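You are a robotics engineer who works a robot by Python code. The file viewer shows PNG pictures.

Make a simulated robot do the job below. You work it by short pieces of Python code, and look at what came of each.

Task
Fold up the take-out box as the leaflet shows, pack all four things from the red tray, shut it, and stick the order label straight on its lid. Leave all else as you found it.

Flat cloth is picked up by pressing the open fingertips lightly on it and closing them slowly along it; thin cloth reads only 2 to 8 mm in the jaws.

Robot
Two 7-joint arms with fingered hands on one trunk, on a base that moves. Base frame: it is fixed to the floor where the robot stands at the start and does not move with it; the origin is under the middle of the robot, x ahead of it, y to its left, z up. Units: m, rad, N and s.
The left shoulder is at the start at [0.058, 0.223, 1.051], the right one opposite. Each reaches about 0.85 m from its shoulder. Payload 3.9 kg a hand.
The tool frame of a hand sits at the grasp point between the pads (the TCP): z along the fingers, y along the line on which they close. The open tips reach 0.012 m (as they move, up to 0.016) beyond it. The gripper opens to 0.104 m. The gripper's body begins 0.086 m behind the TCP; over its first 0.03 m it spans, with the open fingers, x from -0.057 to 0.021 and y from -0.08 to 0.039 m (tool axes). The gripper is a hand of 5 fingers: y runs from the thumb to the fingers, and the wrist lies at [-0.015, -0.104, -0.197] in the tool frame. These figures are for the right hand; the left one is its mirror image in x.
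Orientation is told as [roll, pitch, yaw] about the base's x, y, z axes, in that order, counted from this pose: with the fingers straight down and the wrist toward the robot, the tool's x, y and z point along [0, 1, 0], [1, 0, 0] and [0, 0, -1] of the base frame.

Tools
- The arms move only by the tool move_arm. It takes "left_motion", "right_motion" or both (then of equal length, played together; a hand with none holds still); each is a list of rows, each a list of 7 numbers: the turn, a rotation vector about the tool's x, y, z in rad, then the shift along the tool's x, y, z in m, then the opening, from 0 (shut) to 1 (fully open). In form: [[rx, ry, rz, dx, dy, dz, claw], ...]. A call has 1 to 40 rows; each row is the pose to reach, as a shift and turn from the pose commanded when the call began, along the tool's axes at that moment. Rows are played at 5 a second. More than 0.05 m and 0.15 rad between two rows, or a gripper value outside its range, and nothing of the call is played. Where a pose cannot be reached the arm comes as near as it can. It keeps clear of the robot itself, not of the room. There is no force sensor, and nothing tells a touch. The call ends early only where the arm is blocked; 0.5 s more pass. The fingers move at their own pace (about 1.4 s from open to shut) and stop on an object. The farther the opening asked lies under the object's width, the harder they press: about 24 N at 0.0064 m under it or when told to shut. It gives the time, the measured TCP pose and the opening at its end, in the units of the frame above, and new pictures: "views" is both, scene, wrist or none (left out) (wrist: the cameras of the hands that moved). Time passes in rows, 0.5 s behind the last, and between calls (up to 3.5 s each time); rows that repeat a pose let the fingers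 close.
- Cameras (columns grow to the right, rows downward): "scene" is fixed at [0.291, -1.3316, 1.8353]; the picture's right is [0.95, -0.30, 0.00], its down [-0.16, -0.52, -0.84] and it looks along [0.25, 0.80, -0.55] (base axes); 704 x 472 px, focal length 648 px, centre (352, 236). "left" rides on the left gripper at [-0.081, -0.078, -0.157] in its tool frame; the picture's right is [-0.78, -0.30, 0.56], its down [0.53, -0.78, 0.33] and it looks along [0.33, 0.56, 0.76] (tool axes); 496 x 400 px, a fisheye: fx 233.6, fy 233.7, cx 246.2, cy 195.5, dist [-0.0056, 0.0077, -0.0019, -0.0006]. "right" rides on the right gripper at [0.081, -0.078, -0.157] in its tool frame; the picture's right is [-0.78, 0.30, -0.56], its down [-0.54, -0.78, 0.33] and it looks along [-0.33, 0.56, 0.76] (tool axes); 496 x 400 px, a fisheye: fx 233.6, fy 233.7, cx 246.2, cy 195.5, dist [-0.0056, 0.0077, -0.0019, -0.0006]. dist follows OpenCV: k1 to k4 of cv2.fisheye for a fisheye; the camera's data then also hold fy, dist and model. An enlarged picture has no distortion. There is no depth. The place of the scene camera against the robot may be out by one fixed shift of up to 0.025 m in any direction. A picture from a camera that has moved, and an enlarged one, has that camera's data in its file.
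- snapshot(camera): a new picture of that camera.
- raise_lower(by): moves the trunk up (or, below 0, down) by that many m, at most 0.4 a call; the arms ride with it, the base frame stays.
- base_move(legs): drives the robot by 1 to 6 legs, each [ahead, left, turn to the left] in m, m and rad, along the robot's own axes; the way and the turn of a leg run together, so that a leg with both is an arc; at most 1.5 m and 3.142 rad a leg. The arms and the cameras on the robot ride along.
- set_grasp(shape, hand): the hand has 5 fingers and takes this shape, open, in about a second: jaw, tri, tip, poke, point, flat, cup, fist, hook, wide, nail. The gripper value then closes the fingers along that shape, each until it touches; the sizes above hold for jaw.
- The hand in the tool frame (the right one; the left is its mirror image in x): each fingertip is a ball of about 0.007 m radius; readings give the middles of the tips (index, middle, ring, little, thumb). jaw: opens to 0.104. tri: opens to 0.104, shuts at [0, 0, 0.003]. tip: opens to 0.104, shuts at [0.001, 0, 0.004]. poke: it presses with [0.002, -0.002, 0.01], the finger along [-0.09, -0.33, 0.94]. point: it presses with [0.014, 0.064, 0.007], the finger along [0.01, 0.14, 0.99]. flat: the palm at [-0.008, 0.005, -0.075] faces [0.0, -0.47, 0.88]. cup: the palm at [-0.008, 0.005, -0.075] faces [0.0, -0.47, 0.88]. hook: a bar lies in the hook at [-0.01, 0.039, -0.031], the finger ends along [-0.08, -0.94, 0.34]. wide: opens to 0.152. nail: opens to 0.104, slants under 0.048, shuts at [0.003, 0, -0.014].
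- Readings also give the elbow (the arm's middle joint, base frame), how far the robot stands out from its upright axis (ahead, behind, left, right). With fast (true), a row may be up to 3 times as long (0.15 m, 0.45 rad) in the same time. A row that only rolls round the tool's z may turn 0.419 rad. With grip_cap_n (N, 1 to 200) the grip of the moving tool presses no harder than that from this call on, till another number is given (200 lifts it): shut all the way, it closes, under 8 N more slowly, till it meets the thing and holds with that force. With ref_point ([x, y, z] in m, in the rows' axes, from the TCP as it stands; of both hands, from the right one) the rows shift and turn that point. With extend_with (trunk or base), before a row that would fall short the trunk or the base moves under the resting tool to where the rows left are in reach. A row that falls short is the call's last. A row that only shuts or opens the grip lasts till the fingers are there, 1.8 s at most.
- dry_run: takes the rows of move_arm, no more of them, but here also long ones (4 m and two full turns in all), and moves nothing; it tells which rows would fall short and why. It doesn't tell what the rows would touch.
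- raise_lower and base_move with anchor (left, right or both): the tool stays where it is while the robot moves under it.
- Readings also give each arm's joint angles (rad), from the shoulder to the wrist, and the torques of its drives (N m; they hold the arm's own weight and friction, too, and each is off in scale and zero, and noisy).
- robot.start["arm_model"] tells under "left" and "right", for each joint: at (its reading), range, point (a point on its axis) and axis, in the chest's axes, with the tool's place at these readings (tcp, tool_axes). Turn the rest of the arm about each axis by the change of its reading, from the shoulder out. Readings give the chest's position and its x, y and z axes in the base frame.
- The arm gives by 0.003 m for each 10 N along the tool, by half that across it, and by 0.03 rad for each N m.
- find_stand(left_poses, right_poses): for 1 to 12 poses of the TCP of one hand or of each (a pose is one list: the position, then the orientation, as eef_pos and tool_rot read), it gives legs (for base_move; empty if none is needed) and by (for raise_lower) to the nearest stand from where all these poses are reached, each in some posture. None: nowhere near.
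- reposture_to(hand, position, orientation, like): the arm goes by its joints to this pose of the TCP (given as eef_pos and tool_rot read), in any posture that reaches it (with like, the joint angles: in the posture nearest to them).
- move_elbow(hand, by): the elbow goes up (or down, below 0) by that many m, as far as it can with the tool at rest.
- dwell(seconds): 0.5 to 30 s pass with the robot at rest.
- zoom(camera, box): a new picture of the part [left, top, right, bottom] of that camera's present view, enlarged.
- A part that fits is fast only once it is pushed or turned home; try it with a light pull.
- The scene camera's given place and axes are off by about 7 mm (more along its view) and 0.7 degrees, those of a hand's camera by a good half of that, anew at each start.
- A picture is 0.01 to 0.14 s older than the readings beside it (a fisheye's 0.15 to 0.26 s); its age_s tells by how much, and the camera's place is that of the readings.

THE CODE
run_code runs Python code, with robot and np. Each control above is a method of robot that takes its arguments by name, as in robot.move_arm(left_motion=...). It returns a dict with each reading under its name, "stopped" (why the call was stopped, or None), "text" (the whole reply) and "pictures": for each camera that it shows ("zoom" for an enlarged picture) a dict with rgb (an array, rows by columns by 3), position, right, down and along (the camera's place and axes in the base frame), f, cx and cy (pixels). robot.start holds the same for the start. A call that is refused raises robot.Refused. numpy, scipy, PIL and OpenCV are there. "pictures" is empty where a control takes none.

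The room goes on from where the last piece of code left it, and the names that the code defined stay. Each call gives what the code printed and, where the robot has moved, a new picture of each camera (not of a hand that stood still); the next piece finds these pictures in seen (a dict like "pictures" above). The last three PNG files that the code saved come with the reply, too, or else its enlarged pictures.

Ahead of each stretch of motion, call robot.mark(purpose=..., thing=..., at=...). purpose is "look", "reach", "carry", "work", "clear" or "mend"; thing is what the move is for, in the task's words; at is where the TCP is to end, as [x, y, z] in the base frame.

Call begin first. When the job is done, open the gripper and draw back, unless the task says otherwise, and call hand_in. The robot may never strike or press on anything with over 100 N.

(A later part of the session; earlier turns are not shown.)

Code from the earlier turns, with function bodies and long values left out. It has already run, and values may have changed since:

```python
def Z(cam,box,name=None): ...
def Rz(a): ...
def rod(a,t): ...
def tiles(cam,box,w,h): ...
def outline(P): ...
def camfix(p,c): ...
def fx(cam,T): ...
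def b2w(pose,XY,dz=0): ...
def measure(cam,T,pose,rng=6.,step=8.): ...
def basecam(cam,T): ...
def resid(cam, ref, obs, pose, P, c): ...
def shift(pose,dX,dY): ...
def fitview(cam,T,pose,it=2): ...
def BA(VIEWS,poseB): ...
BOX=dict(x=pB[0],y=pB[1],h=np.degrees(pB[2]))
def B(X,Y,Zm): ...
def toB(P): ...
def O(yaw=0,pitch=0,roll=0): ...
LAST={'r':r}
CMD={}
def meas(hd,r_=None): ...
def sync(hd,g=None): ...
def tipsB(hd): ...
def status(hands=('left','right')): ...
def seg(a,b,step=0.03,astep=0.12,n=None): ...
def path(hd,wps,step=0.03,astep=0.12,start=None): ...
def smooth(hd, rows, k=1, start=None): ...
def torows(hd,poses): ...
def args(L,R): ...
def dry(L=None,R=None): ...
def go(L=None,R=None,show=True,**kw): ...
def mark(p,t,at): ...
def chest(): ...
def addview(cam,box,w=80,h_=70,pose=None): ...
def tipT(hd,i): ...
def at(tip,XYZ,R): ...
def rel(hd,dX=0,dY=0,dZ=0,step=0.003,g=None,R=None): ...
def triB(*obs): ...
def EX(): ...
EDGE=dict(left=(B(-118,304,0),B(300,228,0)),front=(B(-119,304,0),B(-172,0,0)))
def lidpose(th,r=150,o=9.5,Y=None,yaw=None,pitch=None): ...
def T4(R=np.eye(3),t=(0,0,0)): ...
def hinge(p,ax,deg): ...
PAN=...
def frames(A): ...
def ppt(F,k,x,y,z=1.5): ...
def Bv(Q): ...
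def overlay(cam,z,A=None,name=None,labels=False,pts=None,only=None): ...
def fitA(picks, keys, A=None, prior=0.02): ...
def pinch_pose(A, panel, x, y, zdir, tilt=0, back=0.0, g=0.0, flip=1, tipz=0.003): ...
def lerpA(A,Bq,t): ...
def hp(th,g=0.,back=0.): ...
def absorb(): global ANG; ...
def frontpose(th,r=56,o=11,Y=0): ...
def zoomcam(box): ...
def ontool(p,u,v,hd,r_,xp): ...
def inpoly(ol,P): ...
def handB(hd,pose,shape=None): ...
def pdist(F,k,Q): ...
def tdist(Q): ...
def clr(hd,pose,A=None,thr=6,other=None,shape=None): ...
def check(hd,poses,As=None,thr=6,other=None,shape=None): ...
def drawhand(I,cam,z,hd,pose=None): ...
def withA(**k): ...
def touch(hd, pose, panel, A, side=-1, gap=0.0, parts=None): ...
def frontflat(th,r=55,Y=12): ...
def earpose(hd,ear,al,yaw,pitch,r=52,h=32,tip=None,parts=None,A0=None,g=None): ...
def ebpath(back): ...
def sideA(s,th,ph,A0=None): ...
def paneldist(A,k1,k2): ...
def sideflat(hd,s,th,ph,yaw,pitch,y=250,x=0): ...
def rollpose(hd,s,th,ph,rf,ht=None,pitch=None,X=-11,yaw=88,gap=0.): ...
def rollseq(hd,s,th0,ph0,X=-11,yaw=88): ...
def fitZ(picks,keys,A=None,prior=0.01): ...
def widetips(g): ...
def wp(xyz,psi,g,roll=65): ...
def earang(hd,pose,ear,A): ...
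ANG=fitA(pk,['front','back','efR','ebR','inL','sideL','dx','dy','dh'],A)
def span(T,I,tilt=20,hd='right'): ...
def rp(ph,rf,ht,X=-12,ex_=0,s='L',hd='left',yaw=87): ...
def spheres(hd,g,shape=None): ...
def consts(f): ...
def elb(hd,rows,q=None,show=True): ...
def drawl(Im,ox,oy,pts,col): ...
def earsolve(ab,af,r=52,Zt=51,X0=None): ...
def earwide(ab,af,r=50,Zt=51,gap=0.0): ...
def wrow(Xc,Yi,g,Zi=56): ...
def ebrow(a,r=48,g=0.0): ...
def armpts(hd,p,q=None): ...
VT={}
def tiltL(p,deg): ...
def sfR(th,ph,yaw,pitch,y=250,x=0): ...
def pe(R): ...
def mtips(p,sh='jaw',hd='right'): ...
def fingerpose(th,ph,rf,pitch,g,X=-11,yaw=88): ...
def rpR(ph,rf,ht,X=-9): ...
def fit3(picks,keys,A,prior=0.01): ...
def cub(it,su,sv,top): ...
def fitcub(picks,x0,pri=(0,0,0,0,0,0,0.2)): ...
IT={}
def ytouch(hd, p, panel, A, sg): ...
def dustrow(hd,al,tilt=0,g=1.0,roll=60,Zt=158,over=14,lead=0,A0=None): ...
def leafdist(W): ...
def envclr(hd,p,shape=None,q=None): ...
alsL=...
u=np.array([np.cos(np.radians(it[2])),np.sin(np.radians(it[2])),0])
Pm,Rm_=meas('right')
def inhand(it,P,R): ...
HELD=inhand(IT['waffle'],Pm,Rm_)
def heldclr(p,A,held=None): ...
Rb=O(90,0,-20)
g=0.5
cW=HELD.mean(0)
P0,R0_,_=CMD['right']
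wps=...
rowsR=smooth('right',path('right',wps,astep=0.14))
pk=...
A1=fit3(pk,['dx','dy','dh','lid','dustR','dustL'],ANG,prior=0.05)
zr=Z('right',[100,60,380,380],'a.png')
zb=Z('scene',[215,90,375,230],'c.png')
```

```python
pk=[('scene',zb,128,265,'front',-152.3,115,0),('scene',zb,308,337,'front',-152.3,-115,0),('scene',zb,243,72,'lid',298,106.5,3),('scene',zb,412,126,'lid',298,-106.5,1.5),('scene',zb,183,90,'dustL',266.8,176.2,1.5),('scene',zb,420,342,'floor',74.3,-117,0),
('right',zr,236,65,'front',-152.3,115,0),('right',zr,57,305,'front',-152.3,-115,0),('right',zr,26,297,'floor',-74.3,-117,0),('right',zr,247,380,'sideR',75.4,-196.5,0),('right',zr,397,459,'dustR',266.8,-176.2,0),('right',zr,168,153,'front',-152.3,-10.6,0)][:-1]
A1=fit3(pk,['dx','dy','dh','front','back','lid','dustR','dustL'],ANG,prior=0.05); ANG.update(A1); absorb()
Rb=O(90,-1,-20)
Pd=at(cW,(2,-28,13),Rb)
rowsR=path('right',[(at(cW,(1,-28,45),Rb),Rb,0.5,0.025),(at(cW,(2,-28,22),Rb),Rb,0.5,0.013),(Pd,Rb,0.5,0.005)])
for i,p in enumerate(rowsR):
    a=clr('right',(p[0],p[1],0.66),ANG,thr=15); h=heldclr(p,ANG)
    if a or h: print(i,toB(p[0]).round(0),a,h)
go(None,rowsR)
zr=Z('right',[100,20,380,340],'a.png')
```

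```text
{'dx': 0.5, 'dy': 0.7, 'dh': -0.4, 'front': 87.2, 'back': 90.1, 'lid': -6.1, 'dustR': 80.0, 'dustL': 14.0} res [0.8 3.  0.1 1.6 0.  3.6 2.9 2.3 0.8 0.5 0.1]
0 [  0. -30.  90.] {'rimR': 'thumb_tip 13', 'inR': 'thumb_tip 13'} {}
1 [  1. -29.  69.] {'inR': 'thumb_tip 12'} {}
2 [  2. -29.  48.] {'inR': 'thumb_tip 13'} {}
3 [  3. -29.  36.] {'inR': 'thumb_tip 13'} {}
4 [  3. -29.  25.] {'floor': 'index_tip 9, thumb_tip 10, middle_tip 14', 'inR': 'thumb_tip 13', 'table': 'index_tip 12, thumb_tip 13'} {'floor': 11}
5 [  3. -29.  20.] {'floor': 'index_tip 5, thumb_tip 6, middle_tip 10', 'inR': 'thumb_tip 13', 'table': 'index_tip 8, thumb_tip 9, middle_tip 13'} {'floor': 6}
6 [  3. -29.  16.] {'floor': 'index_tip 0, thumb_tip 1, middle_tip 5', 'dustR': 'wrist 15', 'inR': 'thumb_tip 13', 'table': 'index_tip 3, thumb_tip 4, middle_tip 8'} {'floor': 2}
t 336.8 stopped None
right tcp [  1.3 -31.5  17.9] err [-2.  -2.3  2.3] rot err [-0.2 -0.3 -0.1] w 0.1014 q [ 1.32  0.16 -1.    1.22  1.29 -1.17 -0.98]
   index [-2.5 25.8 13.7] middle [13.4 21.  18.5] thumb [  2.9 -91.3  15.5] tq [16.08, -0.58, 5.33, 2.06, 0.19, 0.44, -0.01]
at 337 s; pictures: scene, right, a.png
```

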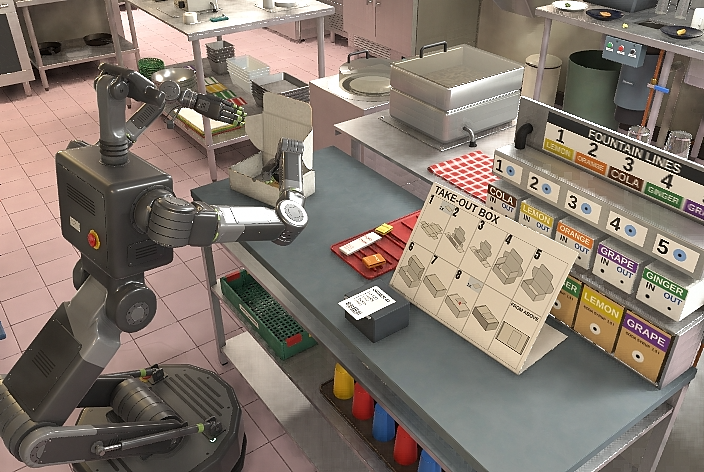

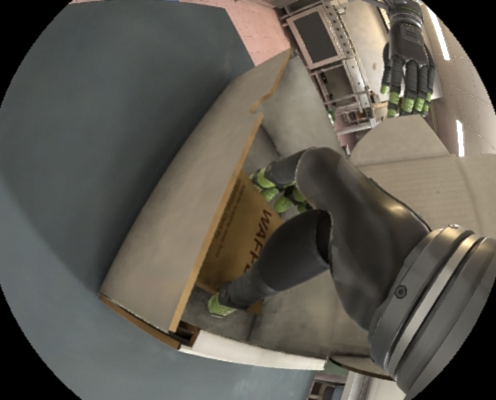

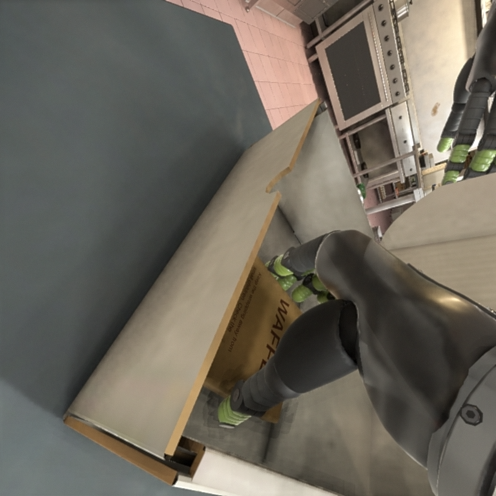

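```python
P0,R0_,_=CMD['right']; b=toB(P0)
rowsR=[(P0,R0_,0.735),(B(b[0],b[1]+1,12),R0_,0.735),(B(b[0],b[1]+1,8.5),R0_,0.735)]
mark('work','floor of the take-out box: hold it for the left dust flap',rowsR[-1][0])
go(None,rowsR)
ANG.update(back=87.5,lid=-3.3)
DL=[dustrow('left',a,t,over=o) for a,t,o in alsL]
for (p,A),a in zip(DL,alsL): print(a,toB(p[0]).round(0),clr('left',p,A,thr=10,other=(*meas('right'),0.735)))
print(toB(CMD['left'][0]).round(0))
zl=Z('left',[110,20,330,240],'b.png'); overlay('left',zl,ANG,'b.png',only=['lid','dustL','sideL','tuck'])
zr=Z('right',[100,20,380,340],'a.png')
```

```text
t 339.2 stopped None
right tcp [  1.7 -31.7  11.1] err [-1.5 -3.5  2.6] rot err [ 0.1 -0.2 -0.1] w 0.1098 q [ 1.31  0.16 -1.01  1.21  1.29 -1.16 -0.99]
   index [-3.9 30.2  8.8] middle [12.8 31.1 13.7] thumb [  2.7 -94.5   9.9] tq [16.01, -0.54, 5.31, 2.04, 0.1, 0.49, 0.0]
(15, 7, 28) [ 95. 240. 158.] {'dustL': 'middle 0, ring 2, index 6'}
(24, 3, 28) [ 80. 238. 158.] {'dustL': 'middle 0, ring 2, index 7'}
(34, -2, 28) [ 65. 234. 158.] {'dustL': 'middle 0, ring 2, index 7'}
(45, -8, 26) [ 46. 227. 158.] {'dustL': 'middle 0, ring 2, index 6'}
(58, -12, 23) [ 30. 214. 158.] {'dustL': 'middle 0, ring 1, index 5'}
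(72, -15, 21) [ 18. 199. 158.] {'dustL': 'middle 0, ring 2, index 5'}
(86, -15, 20) [ 13. 182. 158.] {'dustL': 'middle 0, ring 2, index_tip 5'}
(98, -15, 20) [ 14. 168. 158.] {'dustL': 'middle 0, ring 2, index_tip 2'}
(110, -15, 20) [ 15. 156. 158.] {'dustL': 'ring_tip 0, middle_tip 1, index_tip 1'}
(122, -15, 20) [ 16. 146. 158.] {'dustL': 'ring_tip 0, middle_tip 2, index_tip 4'}
[ 91. 262. 158.]
at 339 s; pictures: scene, right, b.png, a.png
```

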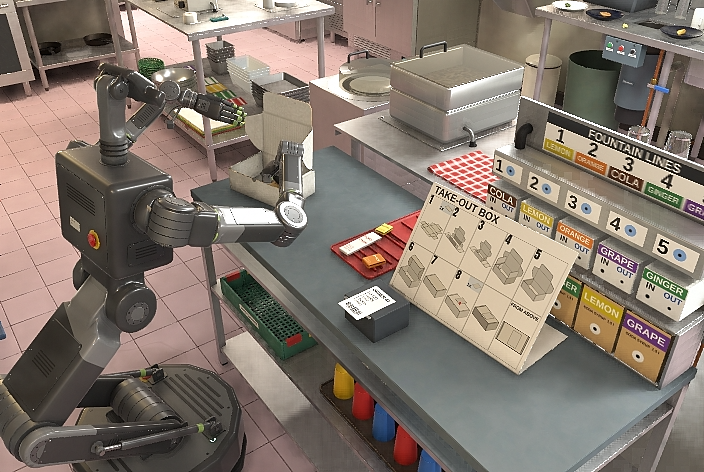

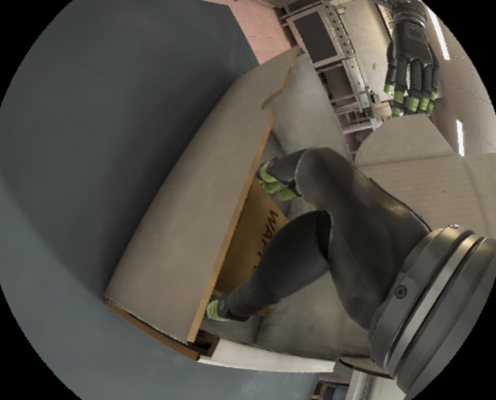

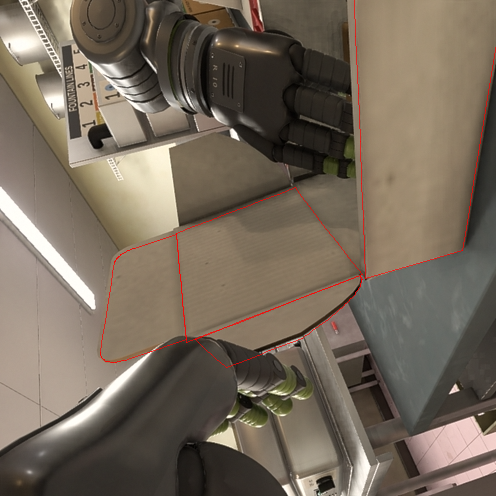

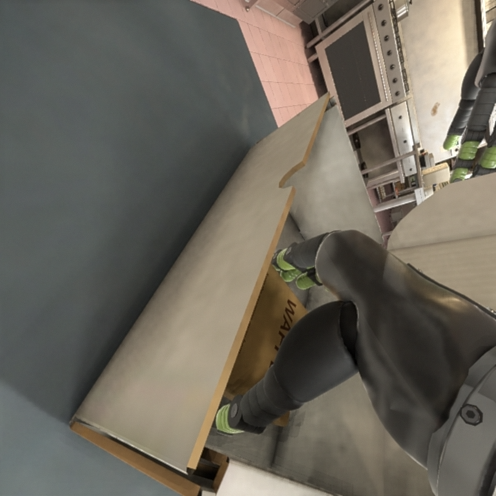

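```python
ey=Rz(BOX['h'])[:,1]; ex=Rz(BOX['h'])[:,0]
rowsL=[(d[0][0]+ey*l/1000+np.array([0,0,-0.003]),d[0][1],1.0) for d,l in zip(DL,(7,6,6,5,5,4,4,3,2,2))]
rowsL=[seg(CMD['left'],rowsL[0],n=2)[0]]+rowsL
P0,R0_,g0=CMD['right']
rowsR=[(P0+np.array([0,0,-0.0035]),R0_,g0)]*len(rowsL)
t=dry(rowsL,rowsR); assert t.startswith('every')
mark('work','left dust flap of the lid',rowsL[-1][0])
go(rowsL,rowsR)
zl=Z('left',[110,20,330,260],'b.png')
zr=Z('right',[250,20,496,260],'a.png')
zb=Z('scene',[215,90,343,176],'c.png')
```

```text
every row is in reach
left fingertips at the last pose, as now bent (base frame): [[0.578, 0.644, 0.941], [0.584, 0.651, 0.955], [0.587, 0.655, 0.972], [0.58, 0.649, 0.995], [0.488, 0.72, 0.947]]
right fingertips at the last pose, as now bent (base frame): [[0.585, 0.576, 0.792], [0.597, 0.587, 0.798], [0.609, 0.595, 0.808], [0.616, 0.597, 0.832], [0.662, 0.478, 0.794]]
t 342.0 stopped None
left tcp [ 17.5 147.8 157.3] err [ 1.  -0.4  1.8] rot err [-0.1 -0.1 -0.3] w 0.1019 q [ 0.9   0.79 -0.42  2.08  0.72 -1.15 -0.8 ]
   index [ 31.4  91.3 151. ] middle [ 41.4  92.6 165. ] thumb [  4.6 205.3 156.8] tq [8.93, 3.66, 3.68, 2.85, 0.21, 1.12, 0.07]
right tcp [  2.5 -30.3   9.7] err [-0.8 -2.1  4.7] rot err [-0.2 -0.6 -0.2] w 0.1134 q [ 1.31  0.15 -1.01  1.2   1.28 -1.16 -0.99]
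   index [-3.3 34.8  9.8] middle [13.7 32.5 11.8] thumb [  4.9 -92.4   9.6] tq [13.87, 0.09, 3.83, 1.92, 0.18, 0.24, 0.19]
at 342 s; pictures: scene, right, left, b.png, a.png, c.png
```

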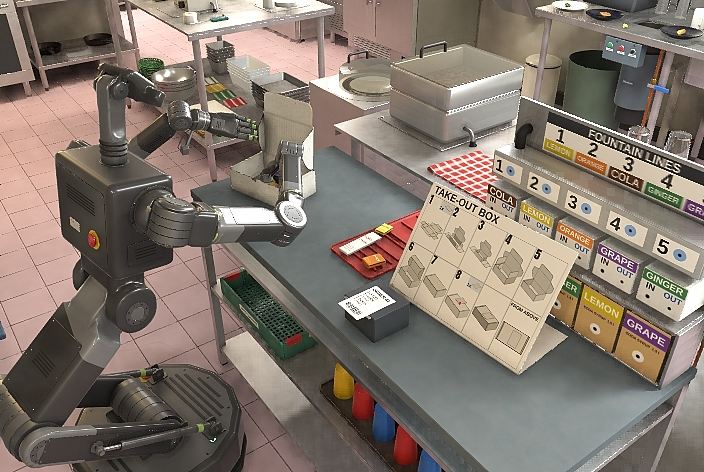

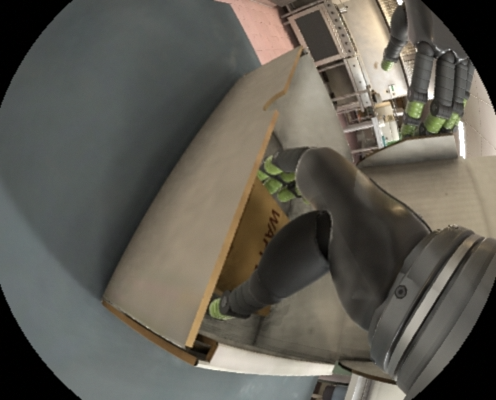

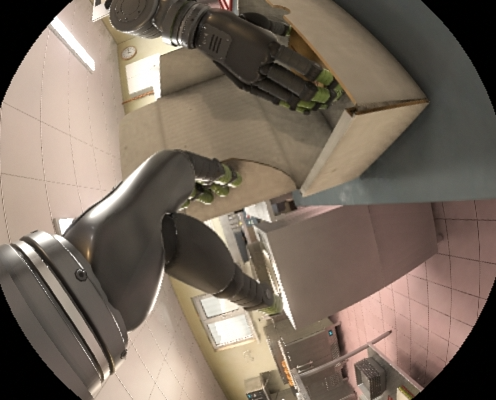

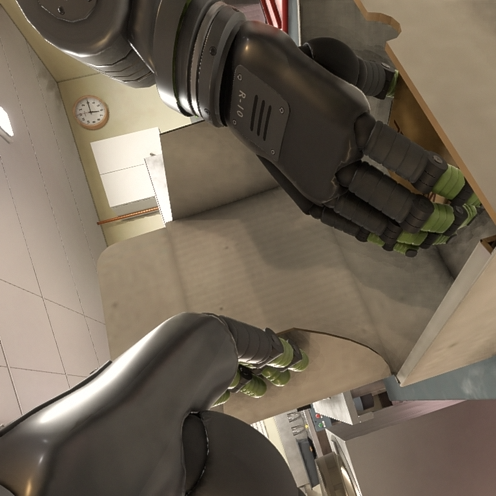

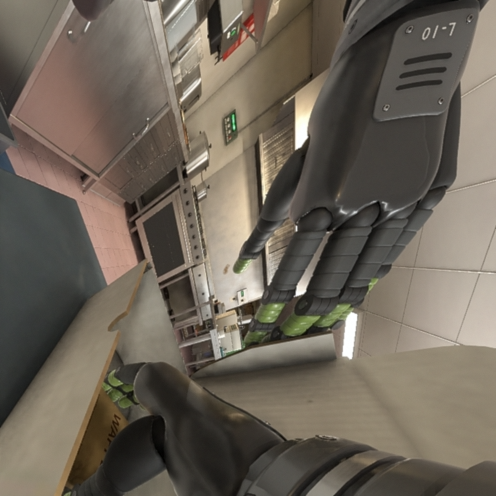

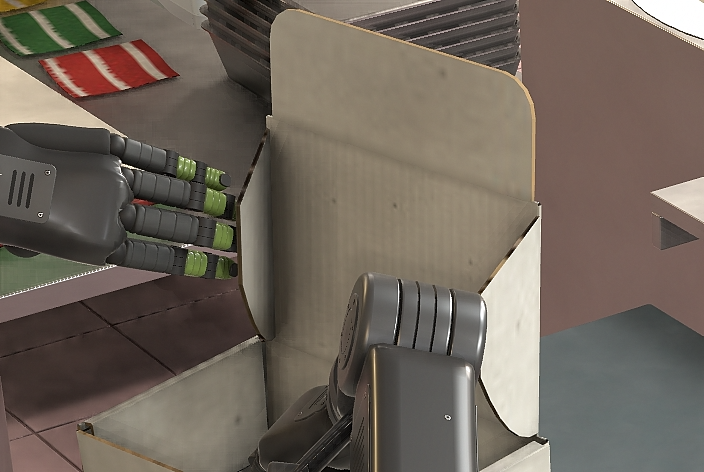

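```python
pk=[('scene',zb,266,117,'lid',298,106.5,3),('scene',zb,540,203,'lid',298,-106.5,1.5),('scene',zb,238,204,'dustL',266.8,176.2,1.5),('scene',zb,240,281,'dustL',216.5,176.2,1.5),('scene',zb,77,431,'front',-152.3,115,0),('scene',zb,549,441,'back',152.7,-115,0),
('left',zl,292,330,'dustL',216.5,176.2,0),('left',zl,400,386,'sideL',75.4,196.5,0),('right',zr,331,332,'dustL',266.8,176.2,1.5),('right',zr,146,259,'front',-152.3,115,0)]
A1=fit3(pk,['dx','dy','dh','lid','dustL'],withA(dustL=118),prior=0.02)
```

```text
{'dx': 1.0, 'dy': -0.5, 'dh': -0.5, 'lid': -2.5, 'dustL': 118.0} res [0.8 0.7 0.9 2.  0.5 1.4 1.6 1.3 1.9 2. ]
at 342 s; pictures: none, as the robot has not moved
```

```python
ANG.update(A1); ANG['dustL']=81; absorb(); print(BOX, {k:round(float(ANG[k]),1) for k in ('back','lid','tuck')})
def tuckpose(al,lam,lag,g=0.0,r=54,Yp=38,roll=-25,back=0):
    A=withA(lid=lam,tuck=al); F=frames(A)
    c=ppt(F,'tuck',298+r+back,Yp,1.5); ang=A['back']-90+lam+al-lag
    R=O(0,-ang,roll)
    return (at(np.array([0,0,0.003]),c,R),R,g),A
sqT=[(2,-2.5,0),(6,2,-5),(15,5,-8),(26,5,-8),(37,5,-6),(48,5,-3),(59,5,1),(70,5,5),(80,5,8),(90,5,11),(99,5,14)]
TP=[tuckpose(*s) for s in sqT]
q=None; oth=(*meas('right'),0.735)
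for (p,A),s in zip(TP,sqT):
    o=armpts('left',p,q); q=o[0]; c=clr('left',p,A,thr=15,other=oth); c.pop('tuck',None)
    print(s,toB(p[0]).round(0),pe(p[1]),c,o[1:],q.round(2))
```

```text
{'x': np.float64(0.6065585607685203), 'y': np.float64(0.5527983107359276), 'h': np.float64(35.464450858569265)} {'back': 87.5, 'lid': -2.5, 'tuck': 3.0}
(2, -2.5, 0) [ 93.  39. 281.] [  0.   3. -25.] {} (array([-200.,  201.,  239.]), array([ -2., 136., 459.]), 0.1, 0.27) [ 1.61  0.17 -0.28  1.06  0.59 -1.73  0.58]
(6, 2, -5) [ 73.  39. 282.] [ -0. -10. -25.] {} (array([-209.,  219.,  181.]), array([-61., 136., 432.]), 0.0, 0.33) [ 1.43  0.22 -0.27  1.44  0.54 -1.68  0.62]
(15, 5, -8) [ 54.  39. 279.] [ -0. -26. -25.] {} (array([-230.,  237.,  128.]), array([-115.,  136.,  390.]), 0.0, 0.47) [ 1.25  0.26 -0.27  1.75  0.46 -1.53  0.63]
(26, 5, -8) [ 44.  39. 275.] [  0. -37. -25.] {} (array([-251.,  248.,   91.]), array([-143.,  136.,  351.]), 0.0, 0.61) [ 1.12  0.29 -0.27  1.9   0.37 -1.37  0.61]
(37, 5, -6) [ 35.  39. 269.] [  0. -46. -25.] {} (array([-274.,  256.,   61.]), array([-161.,  136.,  315.]), 0.0, 0.51) [ 0.99  0.31 -0.27  2.    0.29 -1.2   0.6 ]
(48, 5, -3) [ 28.  39. 261.] [  0. -53. -25.] {} (array([-299.,  262.,   34.]), array([-173.,  136.,  280.]), 0.0, 0.45) [ 0.87  0.32 -0.27  2.06  0.2  -1.02  0.58]
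(59, 5, 1) [ 22.  39. 252.] [ -0. -60. -25.] {} (array([-324.,  265.,   12.]), array([-180.,  136.,  246.]), 0.0, 0.42) [ 0.77  0.32 -0.27  2.09  0.12 -0.84  0.57]
(70, 5, 5) [ 17.  39. 242.] [  0. -67. -25.] {} (array([-349.,  263.,   -7.]), array([-182.,  136.,  212.]), 0.0, 0.43) [ 0.67  0.3  -0.26  2.08  0.04 -0.64  0.55]
(80, 5, 8) [ 15.  39. 233.] [ -0. -74. -25.] {} (array([-372.,  257.,  -22.]), array([-179.,  136.,  178.]), 0.0, 0.46) [ 0.59  0.27 -0.24  2.05 -0.04 -0.43  0.52]
(90, 5, 11) [ 15.  39. 223.] [  0. -82. -25.] {} (array([-390.,  248.,  -33.]), array([-171.,  136.,  145.]), 0.0, 0.53) [ 0.52  0.24 -0.22  1.99 -0.09 -0.2   0.49]
(99, 5, 14) [ 16.  39. 214.] [  0. -88. -25.] {} (array([-400.,  237.,  -40.]), array([-161.,  136.,  117.]), 0.0, 0.6) [ 0.49  0.2  -0.19  1.91 -0.13 -0.    0.45]
at 342 s; pictures: none, as the robot has not moved
```

```python
ey=Rz(BOX['h'])[:,1]; ex=Rz(BOX['h'])[:,0]
P0,R0_,_=CMD['left']
pk_=(P0-ey*0.0025,R0_,1.0)
rowsA=[pk_,pk_]+path('left',[(P0+ey*0.022,R0_,1.0,0.013),(P0+ey*0.06-ex*0.01+np.array([0,0,0.012]),R0_,1.0,0.022)],start=pk_)
p0=TP[0][0]; hov=(p0[0]-p0[1][:,2]*0.04,p0[1],0.45)
wL=[(B(-5,205,250),O(-50,0,30),0.8,0.045),(B(20,150,325),O(-22,1,0),0.55,0.045),(hov[0]+np.array([0,0,0.012]),hov[1],0.45,0.04),(hov[0],hov[1],0.45,0.02)]
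rowsB=smooth('left',path('left',wL,astep=0.14,start=rowsA[-1]),start=rowsA[-1])
check('left',rowsB,thr=12,other=[oth]); print(len(rowsB))
t=dry(rowsA+rowsB,None); assert t.startswith('every')
go(rowsA,None)
mark('reach','tuck flap of the lid',p0[0])
go(rowsB,None)
zl=Z('left',[110,80,370,340],'b.png')
zr=Z('right',[250,20,496,260],'a.png')
zb=Z('scene',[215,70,343,176],'c.png')
```

```text
17
every row is in reach
left fingertips at the last pose, as now bent (base frame): [[0.704, 0.68, 1.107], [0.695, 0.692, 1.099], [0.685, 0.706, 1.095], [0.671, 0.723, 1.106], [0.604, 0.617, 1.111]]
t 343.8 stopped None
left tcp [  5.  208.6 171.2] err [ 0.7 -0.2  3.7] rot err [-0.  -0.1 -0.3] w 0.1012 q [ 0.81  0.97 -0.29  2.08  0.92 -1.07 -0.87]
   index [ 19.3 152.2 164.9] middle [ 27.8 153.3 179.2] thumb [ -8.3 266.  170.7] tq [8.48, 5.27, 3.78, 1.86, -0.21, 0.8, 0.13]
t 347.7 stopped None
left tcp [ 94.2  53.1 321. ] err [-1.  -3.1  3.5] rot err [ 0.1 -0.3 -0.2] w 0.0472 q [ 1.8   0.33 -0.63  0.97  0.96 -1.63  0.68]
   index [124.9  46.3 318.4] middle [124.9  61.1 311.2] thumb [ 63.4  51.7 318.9] tq [13.69, -0.48, 2.29, 3.13, 0.24, 0.71, 0.05]
at 348 s; pictures: scene, left, b.png, a.png, c.png
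```

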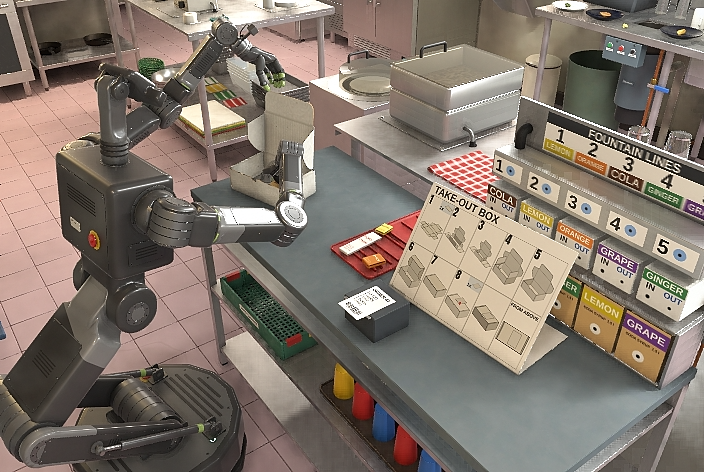

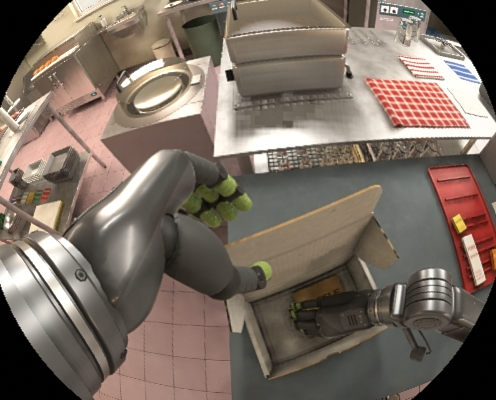

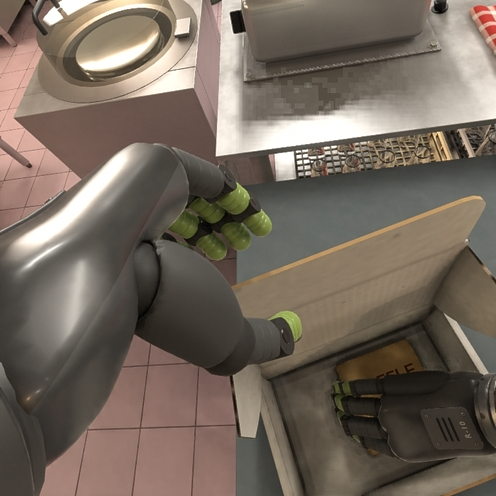

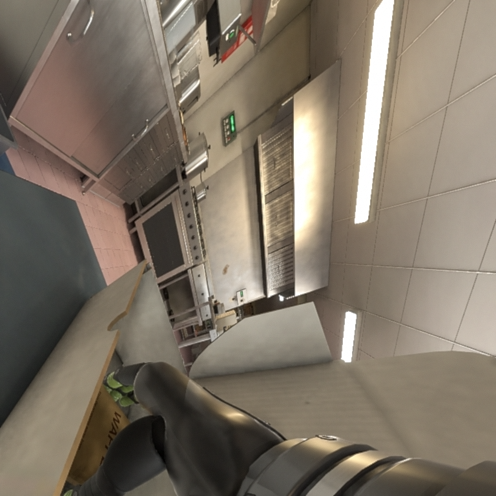

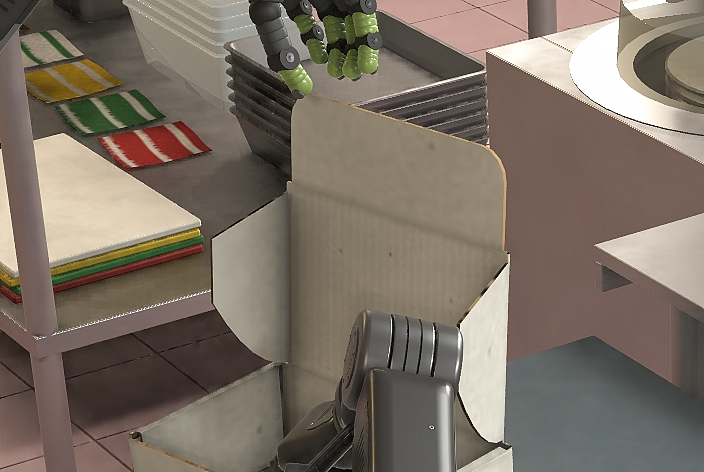

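```python
pk=[('scene',zb,287,183,'lid',298,106.5,3),('scene',zb,510,253,'lid',298,-106.5,1.5),('scene',zb,212,238,'dustL',266.8,176.2,1.5),('scene',zb,212,304,'dustL',216.5,176.2,1.5),('scene',zb,129,439,'front',-152.3,115,0),('scene',zb,512,447,'back',152.7,-115,0),
('right',zr,313,303,'dustL',266.8,176.2,1.5),('right',zr,146,259,'front',-152.3,115,0),('right',zr,333,362,'dustL',290.9,106.5,3),('left',zl,468,197,'tuck',368.7,-81,1.5),('scene',zb,470,141,'tuck',368.7,-81,1.5),('left',zl,238,436,'dustL',266.8,176.2,0)]
A1=fit3(pk,['dx','dy','dh','lid','dustL','tuck'],ANG,prior=0.02)
ANG.update(A1); absorb()
for k,v in EDGE.items(): print(k,[toB(x).round(0) for x in v])
print(tdist(np.array([[76,118,0.],[-76,118,0]])))
overlay('left',zl,ANG,'b.png',only=['lid','tuck','dustL','dustR','sideL'])
```

```text
{'dx': 0.4, 'dy': -0.7, 'dh': -0.2, 'lid': -3.7, 'dustL': 79.7, 'tuck': 3.5} res [0.9 1.6 0.7 0.3 1.3 0.8 1.1 5.2 4.9 7.2 8.3 1.9]
left [array([-161.,  229.,    0.]), array([246., 105.,   0.])]
front [array([-162.,  229.,    0.]), array([-249.,  -67.,    0.])]
[0. 0.]
at 348 s; pictures: b.png
```

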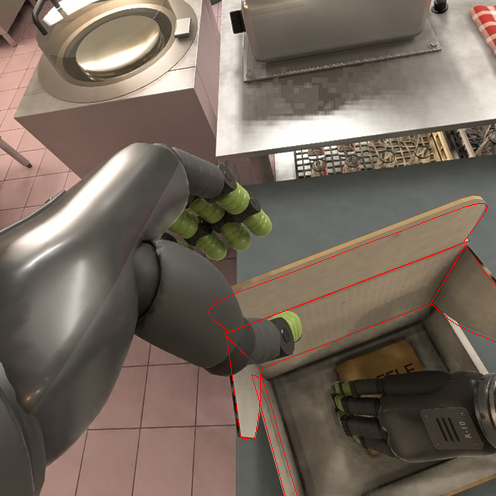

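```python
sqT=[(3,-3.7,0),(6,1,-5),(15,4,-8),(26,5,-8),(37,5,-6),(48,5,-3),(59,5,1),(70,5,5),(80,5,8),(90,5,11),(99,5,14)]
TP=[tuckpose(*s,r=53) for s in sqT]
dz=np.array([0,0,-0.003])+Rz(BOX['h'])[:,0]*0.001
p0=TP[0][0]
rowsL=path('left',[(p0[0]+dz,p0[1],0.3,0.015)])+[(p0[0]+dz,p0[1],0.0)]
go(rowsL,None,grip_cap_n=20)
zl=Z('left',[150,110,370,300],'b.png')
zb=Z('scene',[235,70,331,135],'c.png')
```

```text
t 350.5 stopped None
left tcp [ 95.8  38.3 277.9] err [-1.7 -0.9  0.9] rot err [ 0.3 -0.5 -0.2] w 0.0 q [ 1.7   0.33 -0.64  1.06  0.93 -1.59  0.72]
   index [ 98.4  31.4 276.8] middle [ 99.9  47.  270.8] thumb [ 87.1  37.6 276.3] tq [14.04, -0.72, 2.36, 2.5, 0.1, 0.45, 0.03]
at 350 s; pictures: scene, left, b.png, c.png
```

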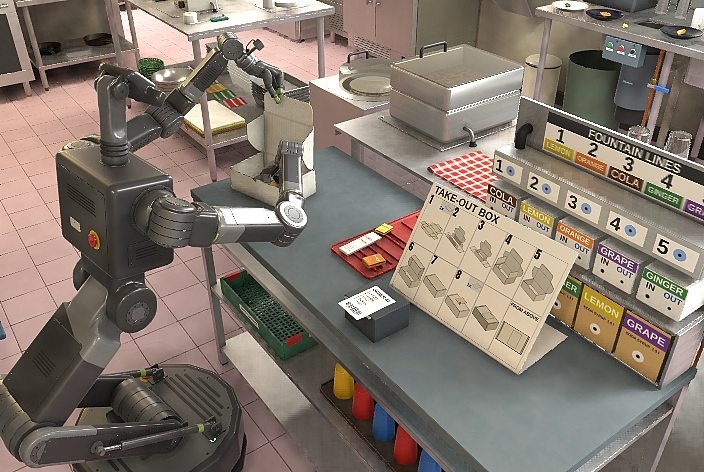

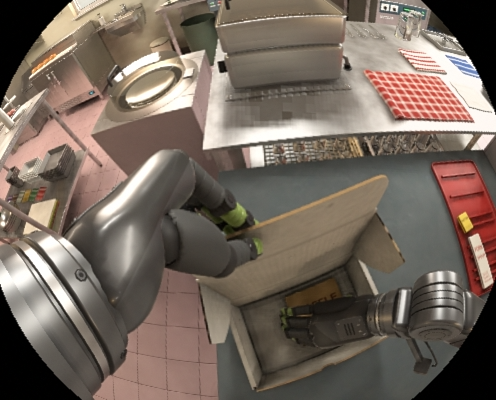

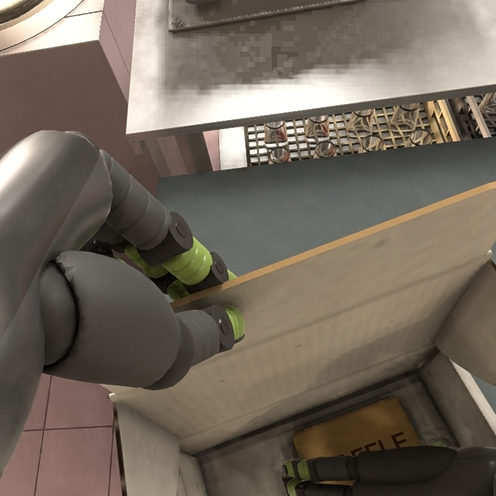

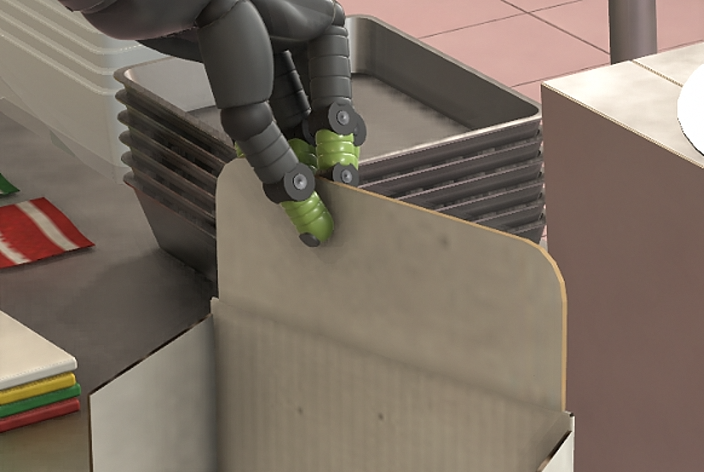

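```python
wps=[(t[0][0]+dz,t[0][1],0.0) for t in TP[1:6]]
rowsL=path('left',wps,astep=0.145); print(len(rowsL))
t=dry(rowsL,None); assert t.startswith('every')
mark('work','tuck flap of the lid',TP[-1][0][0])
go(rowsL,None); status(['right'])
zl=Z('left',[150,110,420,380],'b.png')
zb=Z('scene',[225,80,353,166],'c.png')
```

```text
9
every row is in reach
left fingertips at the last pose, as now bent (base frame): [[0.615, 0.596, 1.051], [0.61, 0.612, 1.05], [0.604, 0.628, 1.046], [0.59, 0.641, 1.049], [0.607, 0.597, 1.041]]
t 352.8 stopped None
left tcp [ 25.   36.5 266.4] err [-4.3 -2.8  9. ] rot err [ 0.5 -0.6 -0.4] w 0.0 q [ 1.06  0.66 -0.61  2.07  0.15 -0.94  1.05]
   index [ 30.6  29.3 271.5] middle [ 33.7  44.1 266.5] thumb [ 22.7  35.4 261.2] tq [5.86, 1.59, 0.72, 0.06, 0.7, -0.82, 0.02]
t 352.8 stopped None
right tcp [  1.1 -30.9   9.7] err [-1.2 -3.9  4.7] rot err [-0.1 -0.4 -0.3] w 0.1125 q [ 1.31  0.15 -1.01  1.19  1.29 -1.15 -1.  ]
   index [-3.9 33.   8.8] middle [12.3 29.9 11. ] thumb [  5.5 -89.3   9.6] tq [13.15, -1.01, 3.18, 1.74, 0.29, 0.07, 0.2]
at 353 s; pictures: scene, left, b.png, c.png
```

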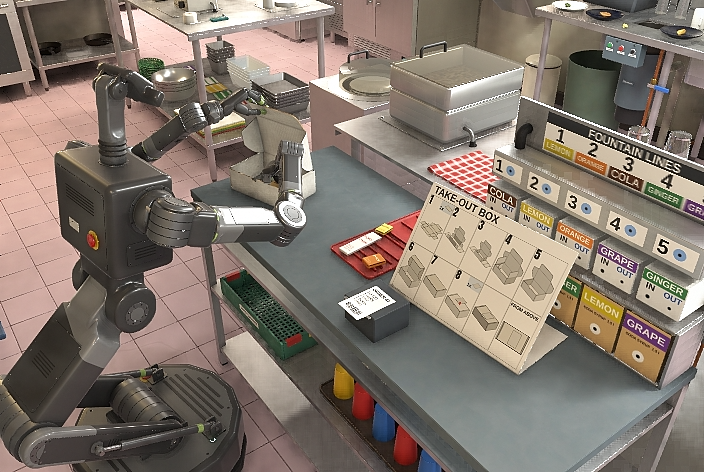

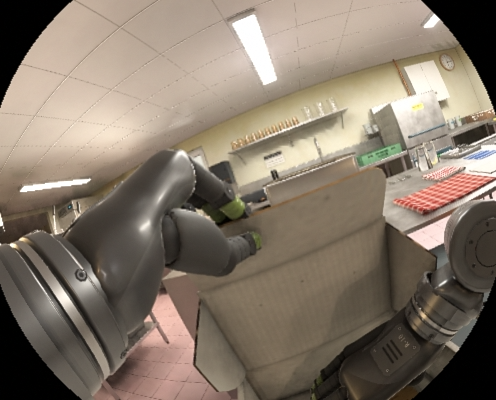

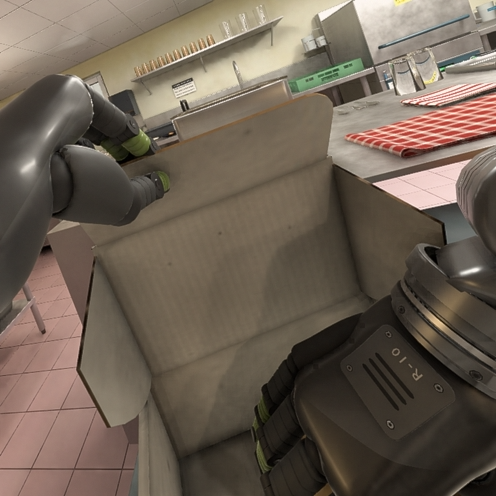

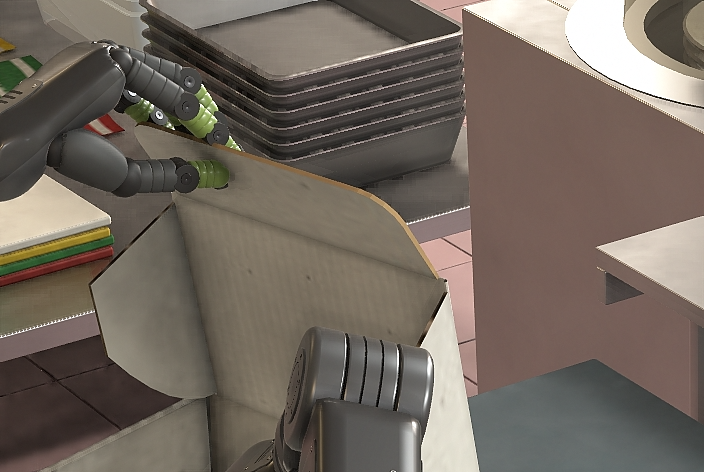

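```python
pk=[('scene',zb,171,193,'lid',298,106.5,3),('scene',zb,446,280,'lid',298,-106.5,1.5),('scene',zb,91,286,'dustL',266.8,176.2,1.5),('scene',zb,110,359,'dustL',216.5,176.2,1.5),('scene',zb,210,397,'back',152.7,115,1.5),('scene',zb,362,189,'tuck',368.7,-81,1.5),
('left',zl,332,159,'lid',298,-106.5,3),('left',zl,444,224,'dustR',266.8,-176.2,1.5),('left',zl,79,370,'dustL',266.8,176.2,1.5),('left',zl,93,253,'lid',298,106.5,3),('left',zl,305,93,'tuck',368.7,-81,3)]
A1=fit3(pk,['dx','dy','back','lid','tuck'],withA(lid=12,tuck=35),prior=0.02)
overlay('scene',zb,A1,'c.png',only=['lid','tuck','dustL','dustR','back'])
print(clr('left',(*meas('left'),0.0),A1,thr=8))
F=frames(A1); Fi=np.linalg.inv(F['tuck'])
for t in tipsB('left'): print((Fi@np.r_[t,1])[:3].round(1))
```

```text
{'dx': -11.2, 'dy': 0.1, 'back': 80.1, 'lid': 18.5, 'tuck': 20.7} res [1.1 1.3 0.8 2.  1.6 1.3 1.4 1.8 0.7 3.6 2.2]
{'tuck': 'index -10, index_tip -9, little -5'}
[352.6  29.2  -1.4]
[346.8  44.   -1.7]
[342.4  61.2  -2.2]
[347.   80.8  -1.6]
[347.5  35.2  10.5]
at 353 s; pictures: c.png
```

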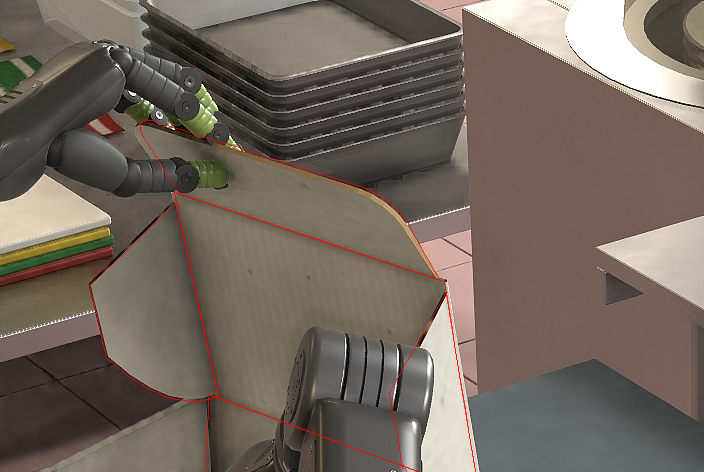

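```python
wps=[(t[0][0]+dz,t[0][1],0.0) for t in TP[6:8]]
rowsL=path('left',wps,astep=0.145,step=0.006); print(len(rowsL))
go(rowsL,None); status(['right'])
zl=Z('left',[150,110,420,380],'b.png')
zb=Z('scene',[225,80,353,166],'c.png')
```

```text
4
t 354.4 stopped None
left tcp [ 15.3  36.3 246. ] err [-4.  -2.9  7. ] rot err [ 0.7 -0.4 -0.4] w 0.0 q [ 0.81  0.6  -0.54  2.09 -0.24 -0.67  1.11]
   index [ 18.1  25.9 250.9] middle [ 23.8  43.9 248.2] thumb [ 15.2  35.7 238.6] tq [6.8, 2.87, 1.99, 1.56, 0.31, -0.43, 0.16]
t 354.4 stopped None
right tcp [  1.3 -28.3   9. ] err [-0.9 -1.3  4. ] rot err [-0.1 -0.4 -0.2] w 0.1128 q [ 1.31  0.15 -1.01  1.19  1.29 -1.15 -1.  ]
   index [-5.3 35.8  8.5] middle [11.5 32.8 11.3] thumb [  5.8 -89.2  10.3] tq [14.14, 0.76, 3.8, 1.87, 0.04, 0.15, 0.24]
at 354 s; pictures: scene, left, b.png, c.png
```

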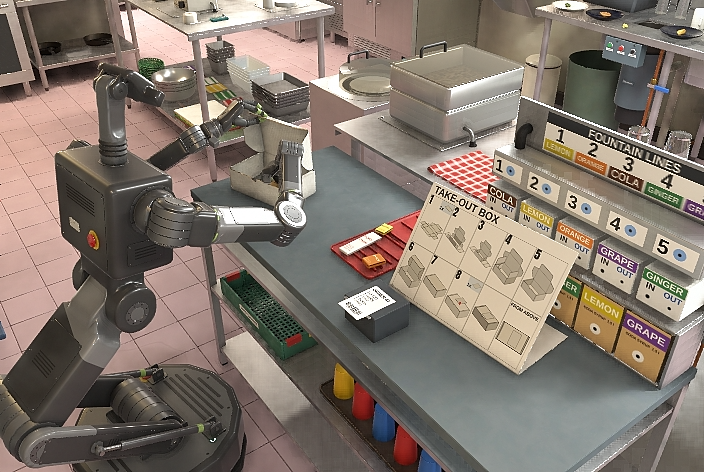

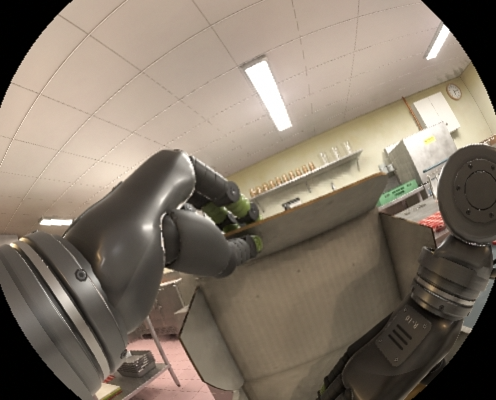

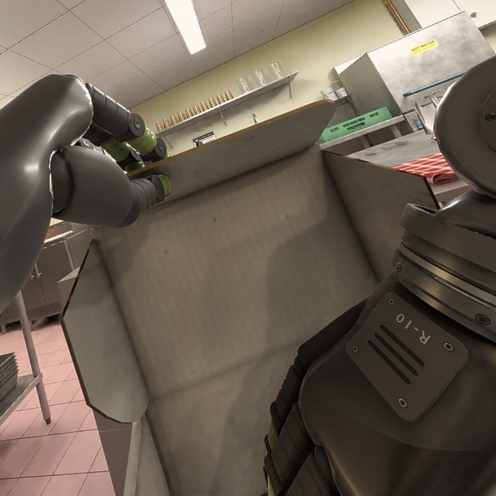

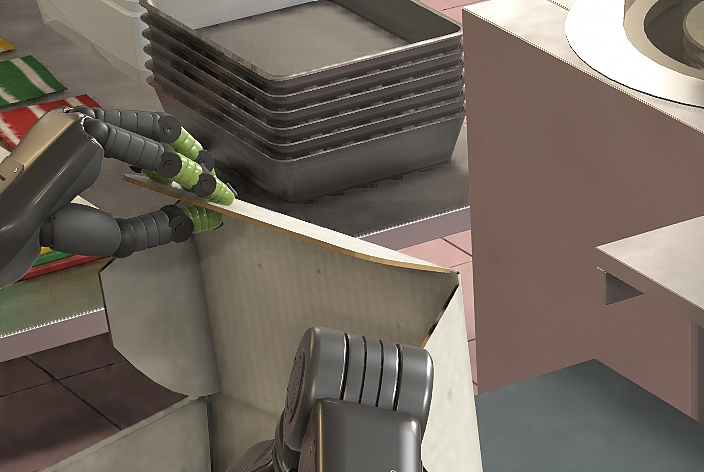

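```python
dz2=np.array([0,0,-0.005])+Rz(BOX['h'])[:,0]*0.005
wps=[(t[0][0]+dz2,t[0][1],0.0) for t in TP[8:]]
rowsL=path('left',wps,astep=0.145,step=0.012); print(len(rowsL))
t=dry(rowsL,None); assert t.startswith('every')
go(rowsL,None); print(toB(LAST['r']['left_elbow']).round(0))
zl=Z('left',[150,110,420,380],'b.png')
zb=Z('scene',[225,80,353,166],'c.png')
```

```text
3
every row is in reach
left fingertips at the last pose, as now bent (base frame): [[0.609, 0.589, 1.008], [0.604, 0.607, 1.008], [0.599, 0.624, 1.007], [0.583, 0.636, 1.007], [0.605, 0.596, 0.996]]
t 355.6 stopped None
left tcp [ 18.4  38.2 217.5] err [-3.3 -1.1  7.9] rot err [ 1.  -0.3 -0.3] w 0.0 q [ 0.5   0.2  -0.19  1.9  -0.85  0.03  1.17]
   index [ 18.4  27.7 221.6] middle [ 25.6  45.7 222.5] thumb [ 20.5  36.9 208.6] tq [5.68, -0.12, 0.08, 2.34, 0.49, -0.24, 0.22]
[-398.  234.  -36.]
at 356 s; pictures: scene, left, b.png, c.png
```

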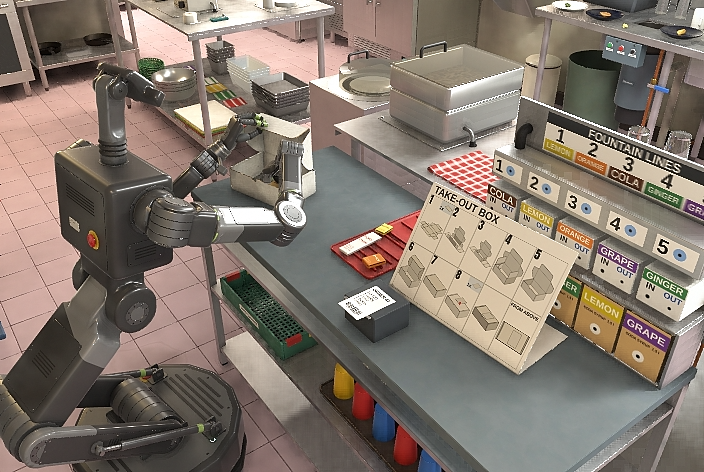

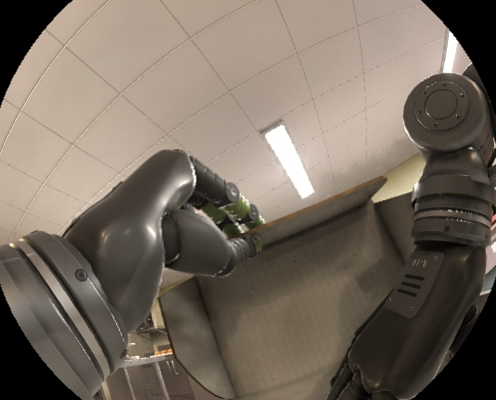

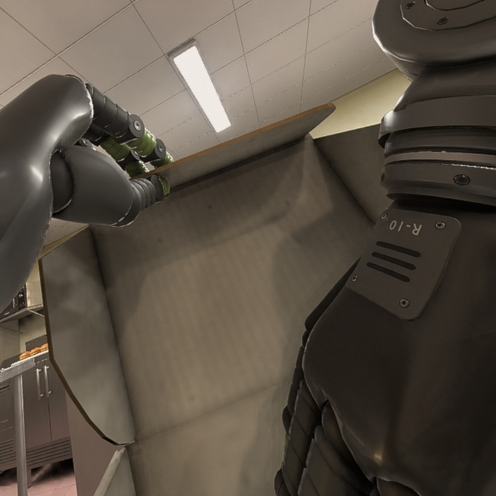

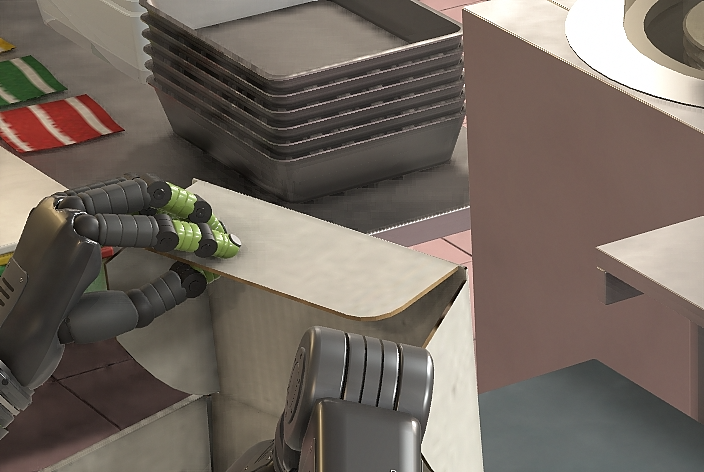

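```python
pk=[('scene',zb,194,179,'lid',298,106.5,0),('scene',zb,465,267,'lid',298,-106.5,1.5),('scene',zb,217,394,'back',152.7,115,1.5),('scene',zb,352,317,'tuck',368.7,-81,1.5),('scene',zb,410,303,'tuck',347,-102.6,1.5),
('left',zl,311,139,'lid',298,-106.5,3),('left',zl,42,259,'dustL',266.8,176.2,1.5),('left',zl,50,358,'dustL',216.5,176.2,1.5),('left',zl,127,445,'back',152.7,115,1.5)]
A1=fit3(pk,['dx','dy','lid','tuck','dustL'],withA(lid=6,tuck=92),prior=0.02)
overlay('scene',zb,A1,'c.png',only=['lid','tuck','dustL','dustR','back']); overlay('left',zl,A1,'b.png',only=['lid','tuck','dustL','dustR','back'])
```

```text
{'dx': 3.8, 'dy': -0.8, 'lid': 6.1, 'tuck': 95.7, 'dustL': 76.3} res [2.3 0.8 2.3 0.8 3.9 8.4 2.6 0.6 2.8]
at 356 s; pictures: c.png, b.png
```

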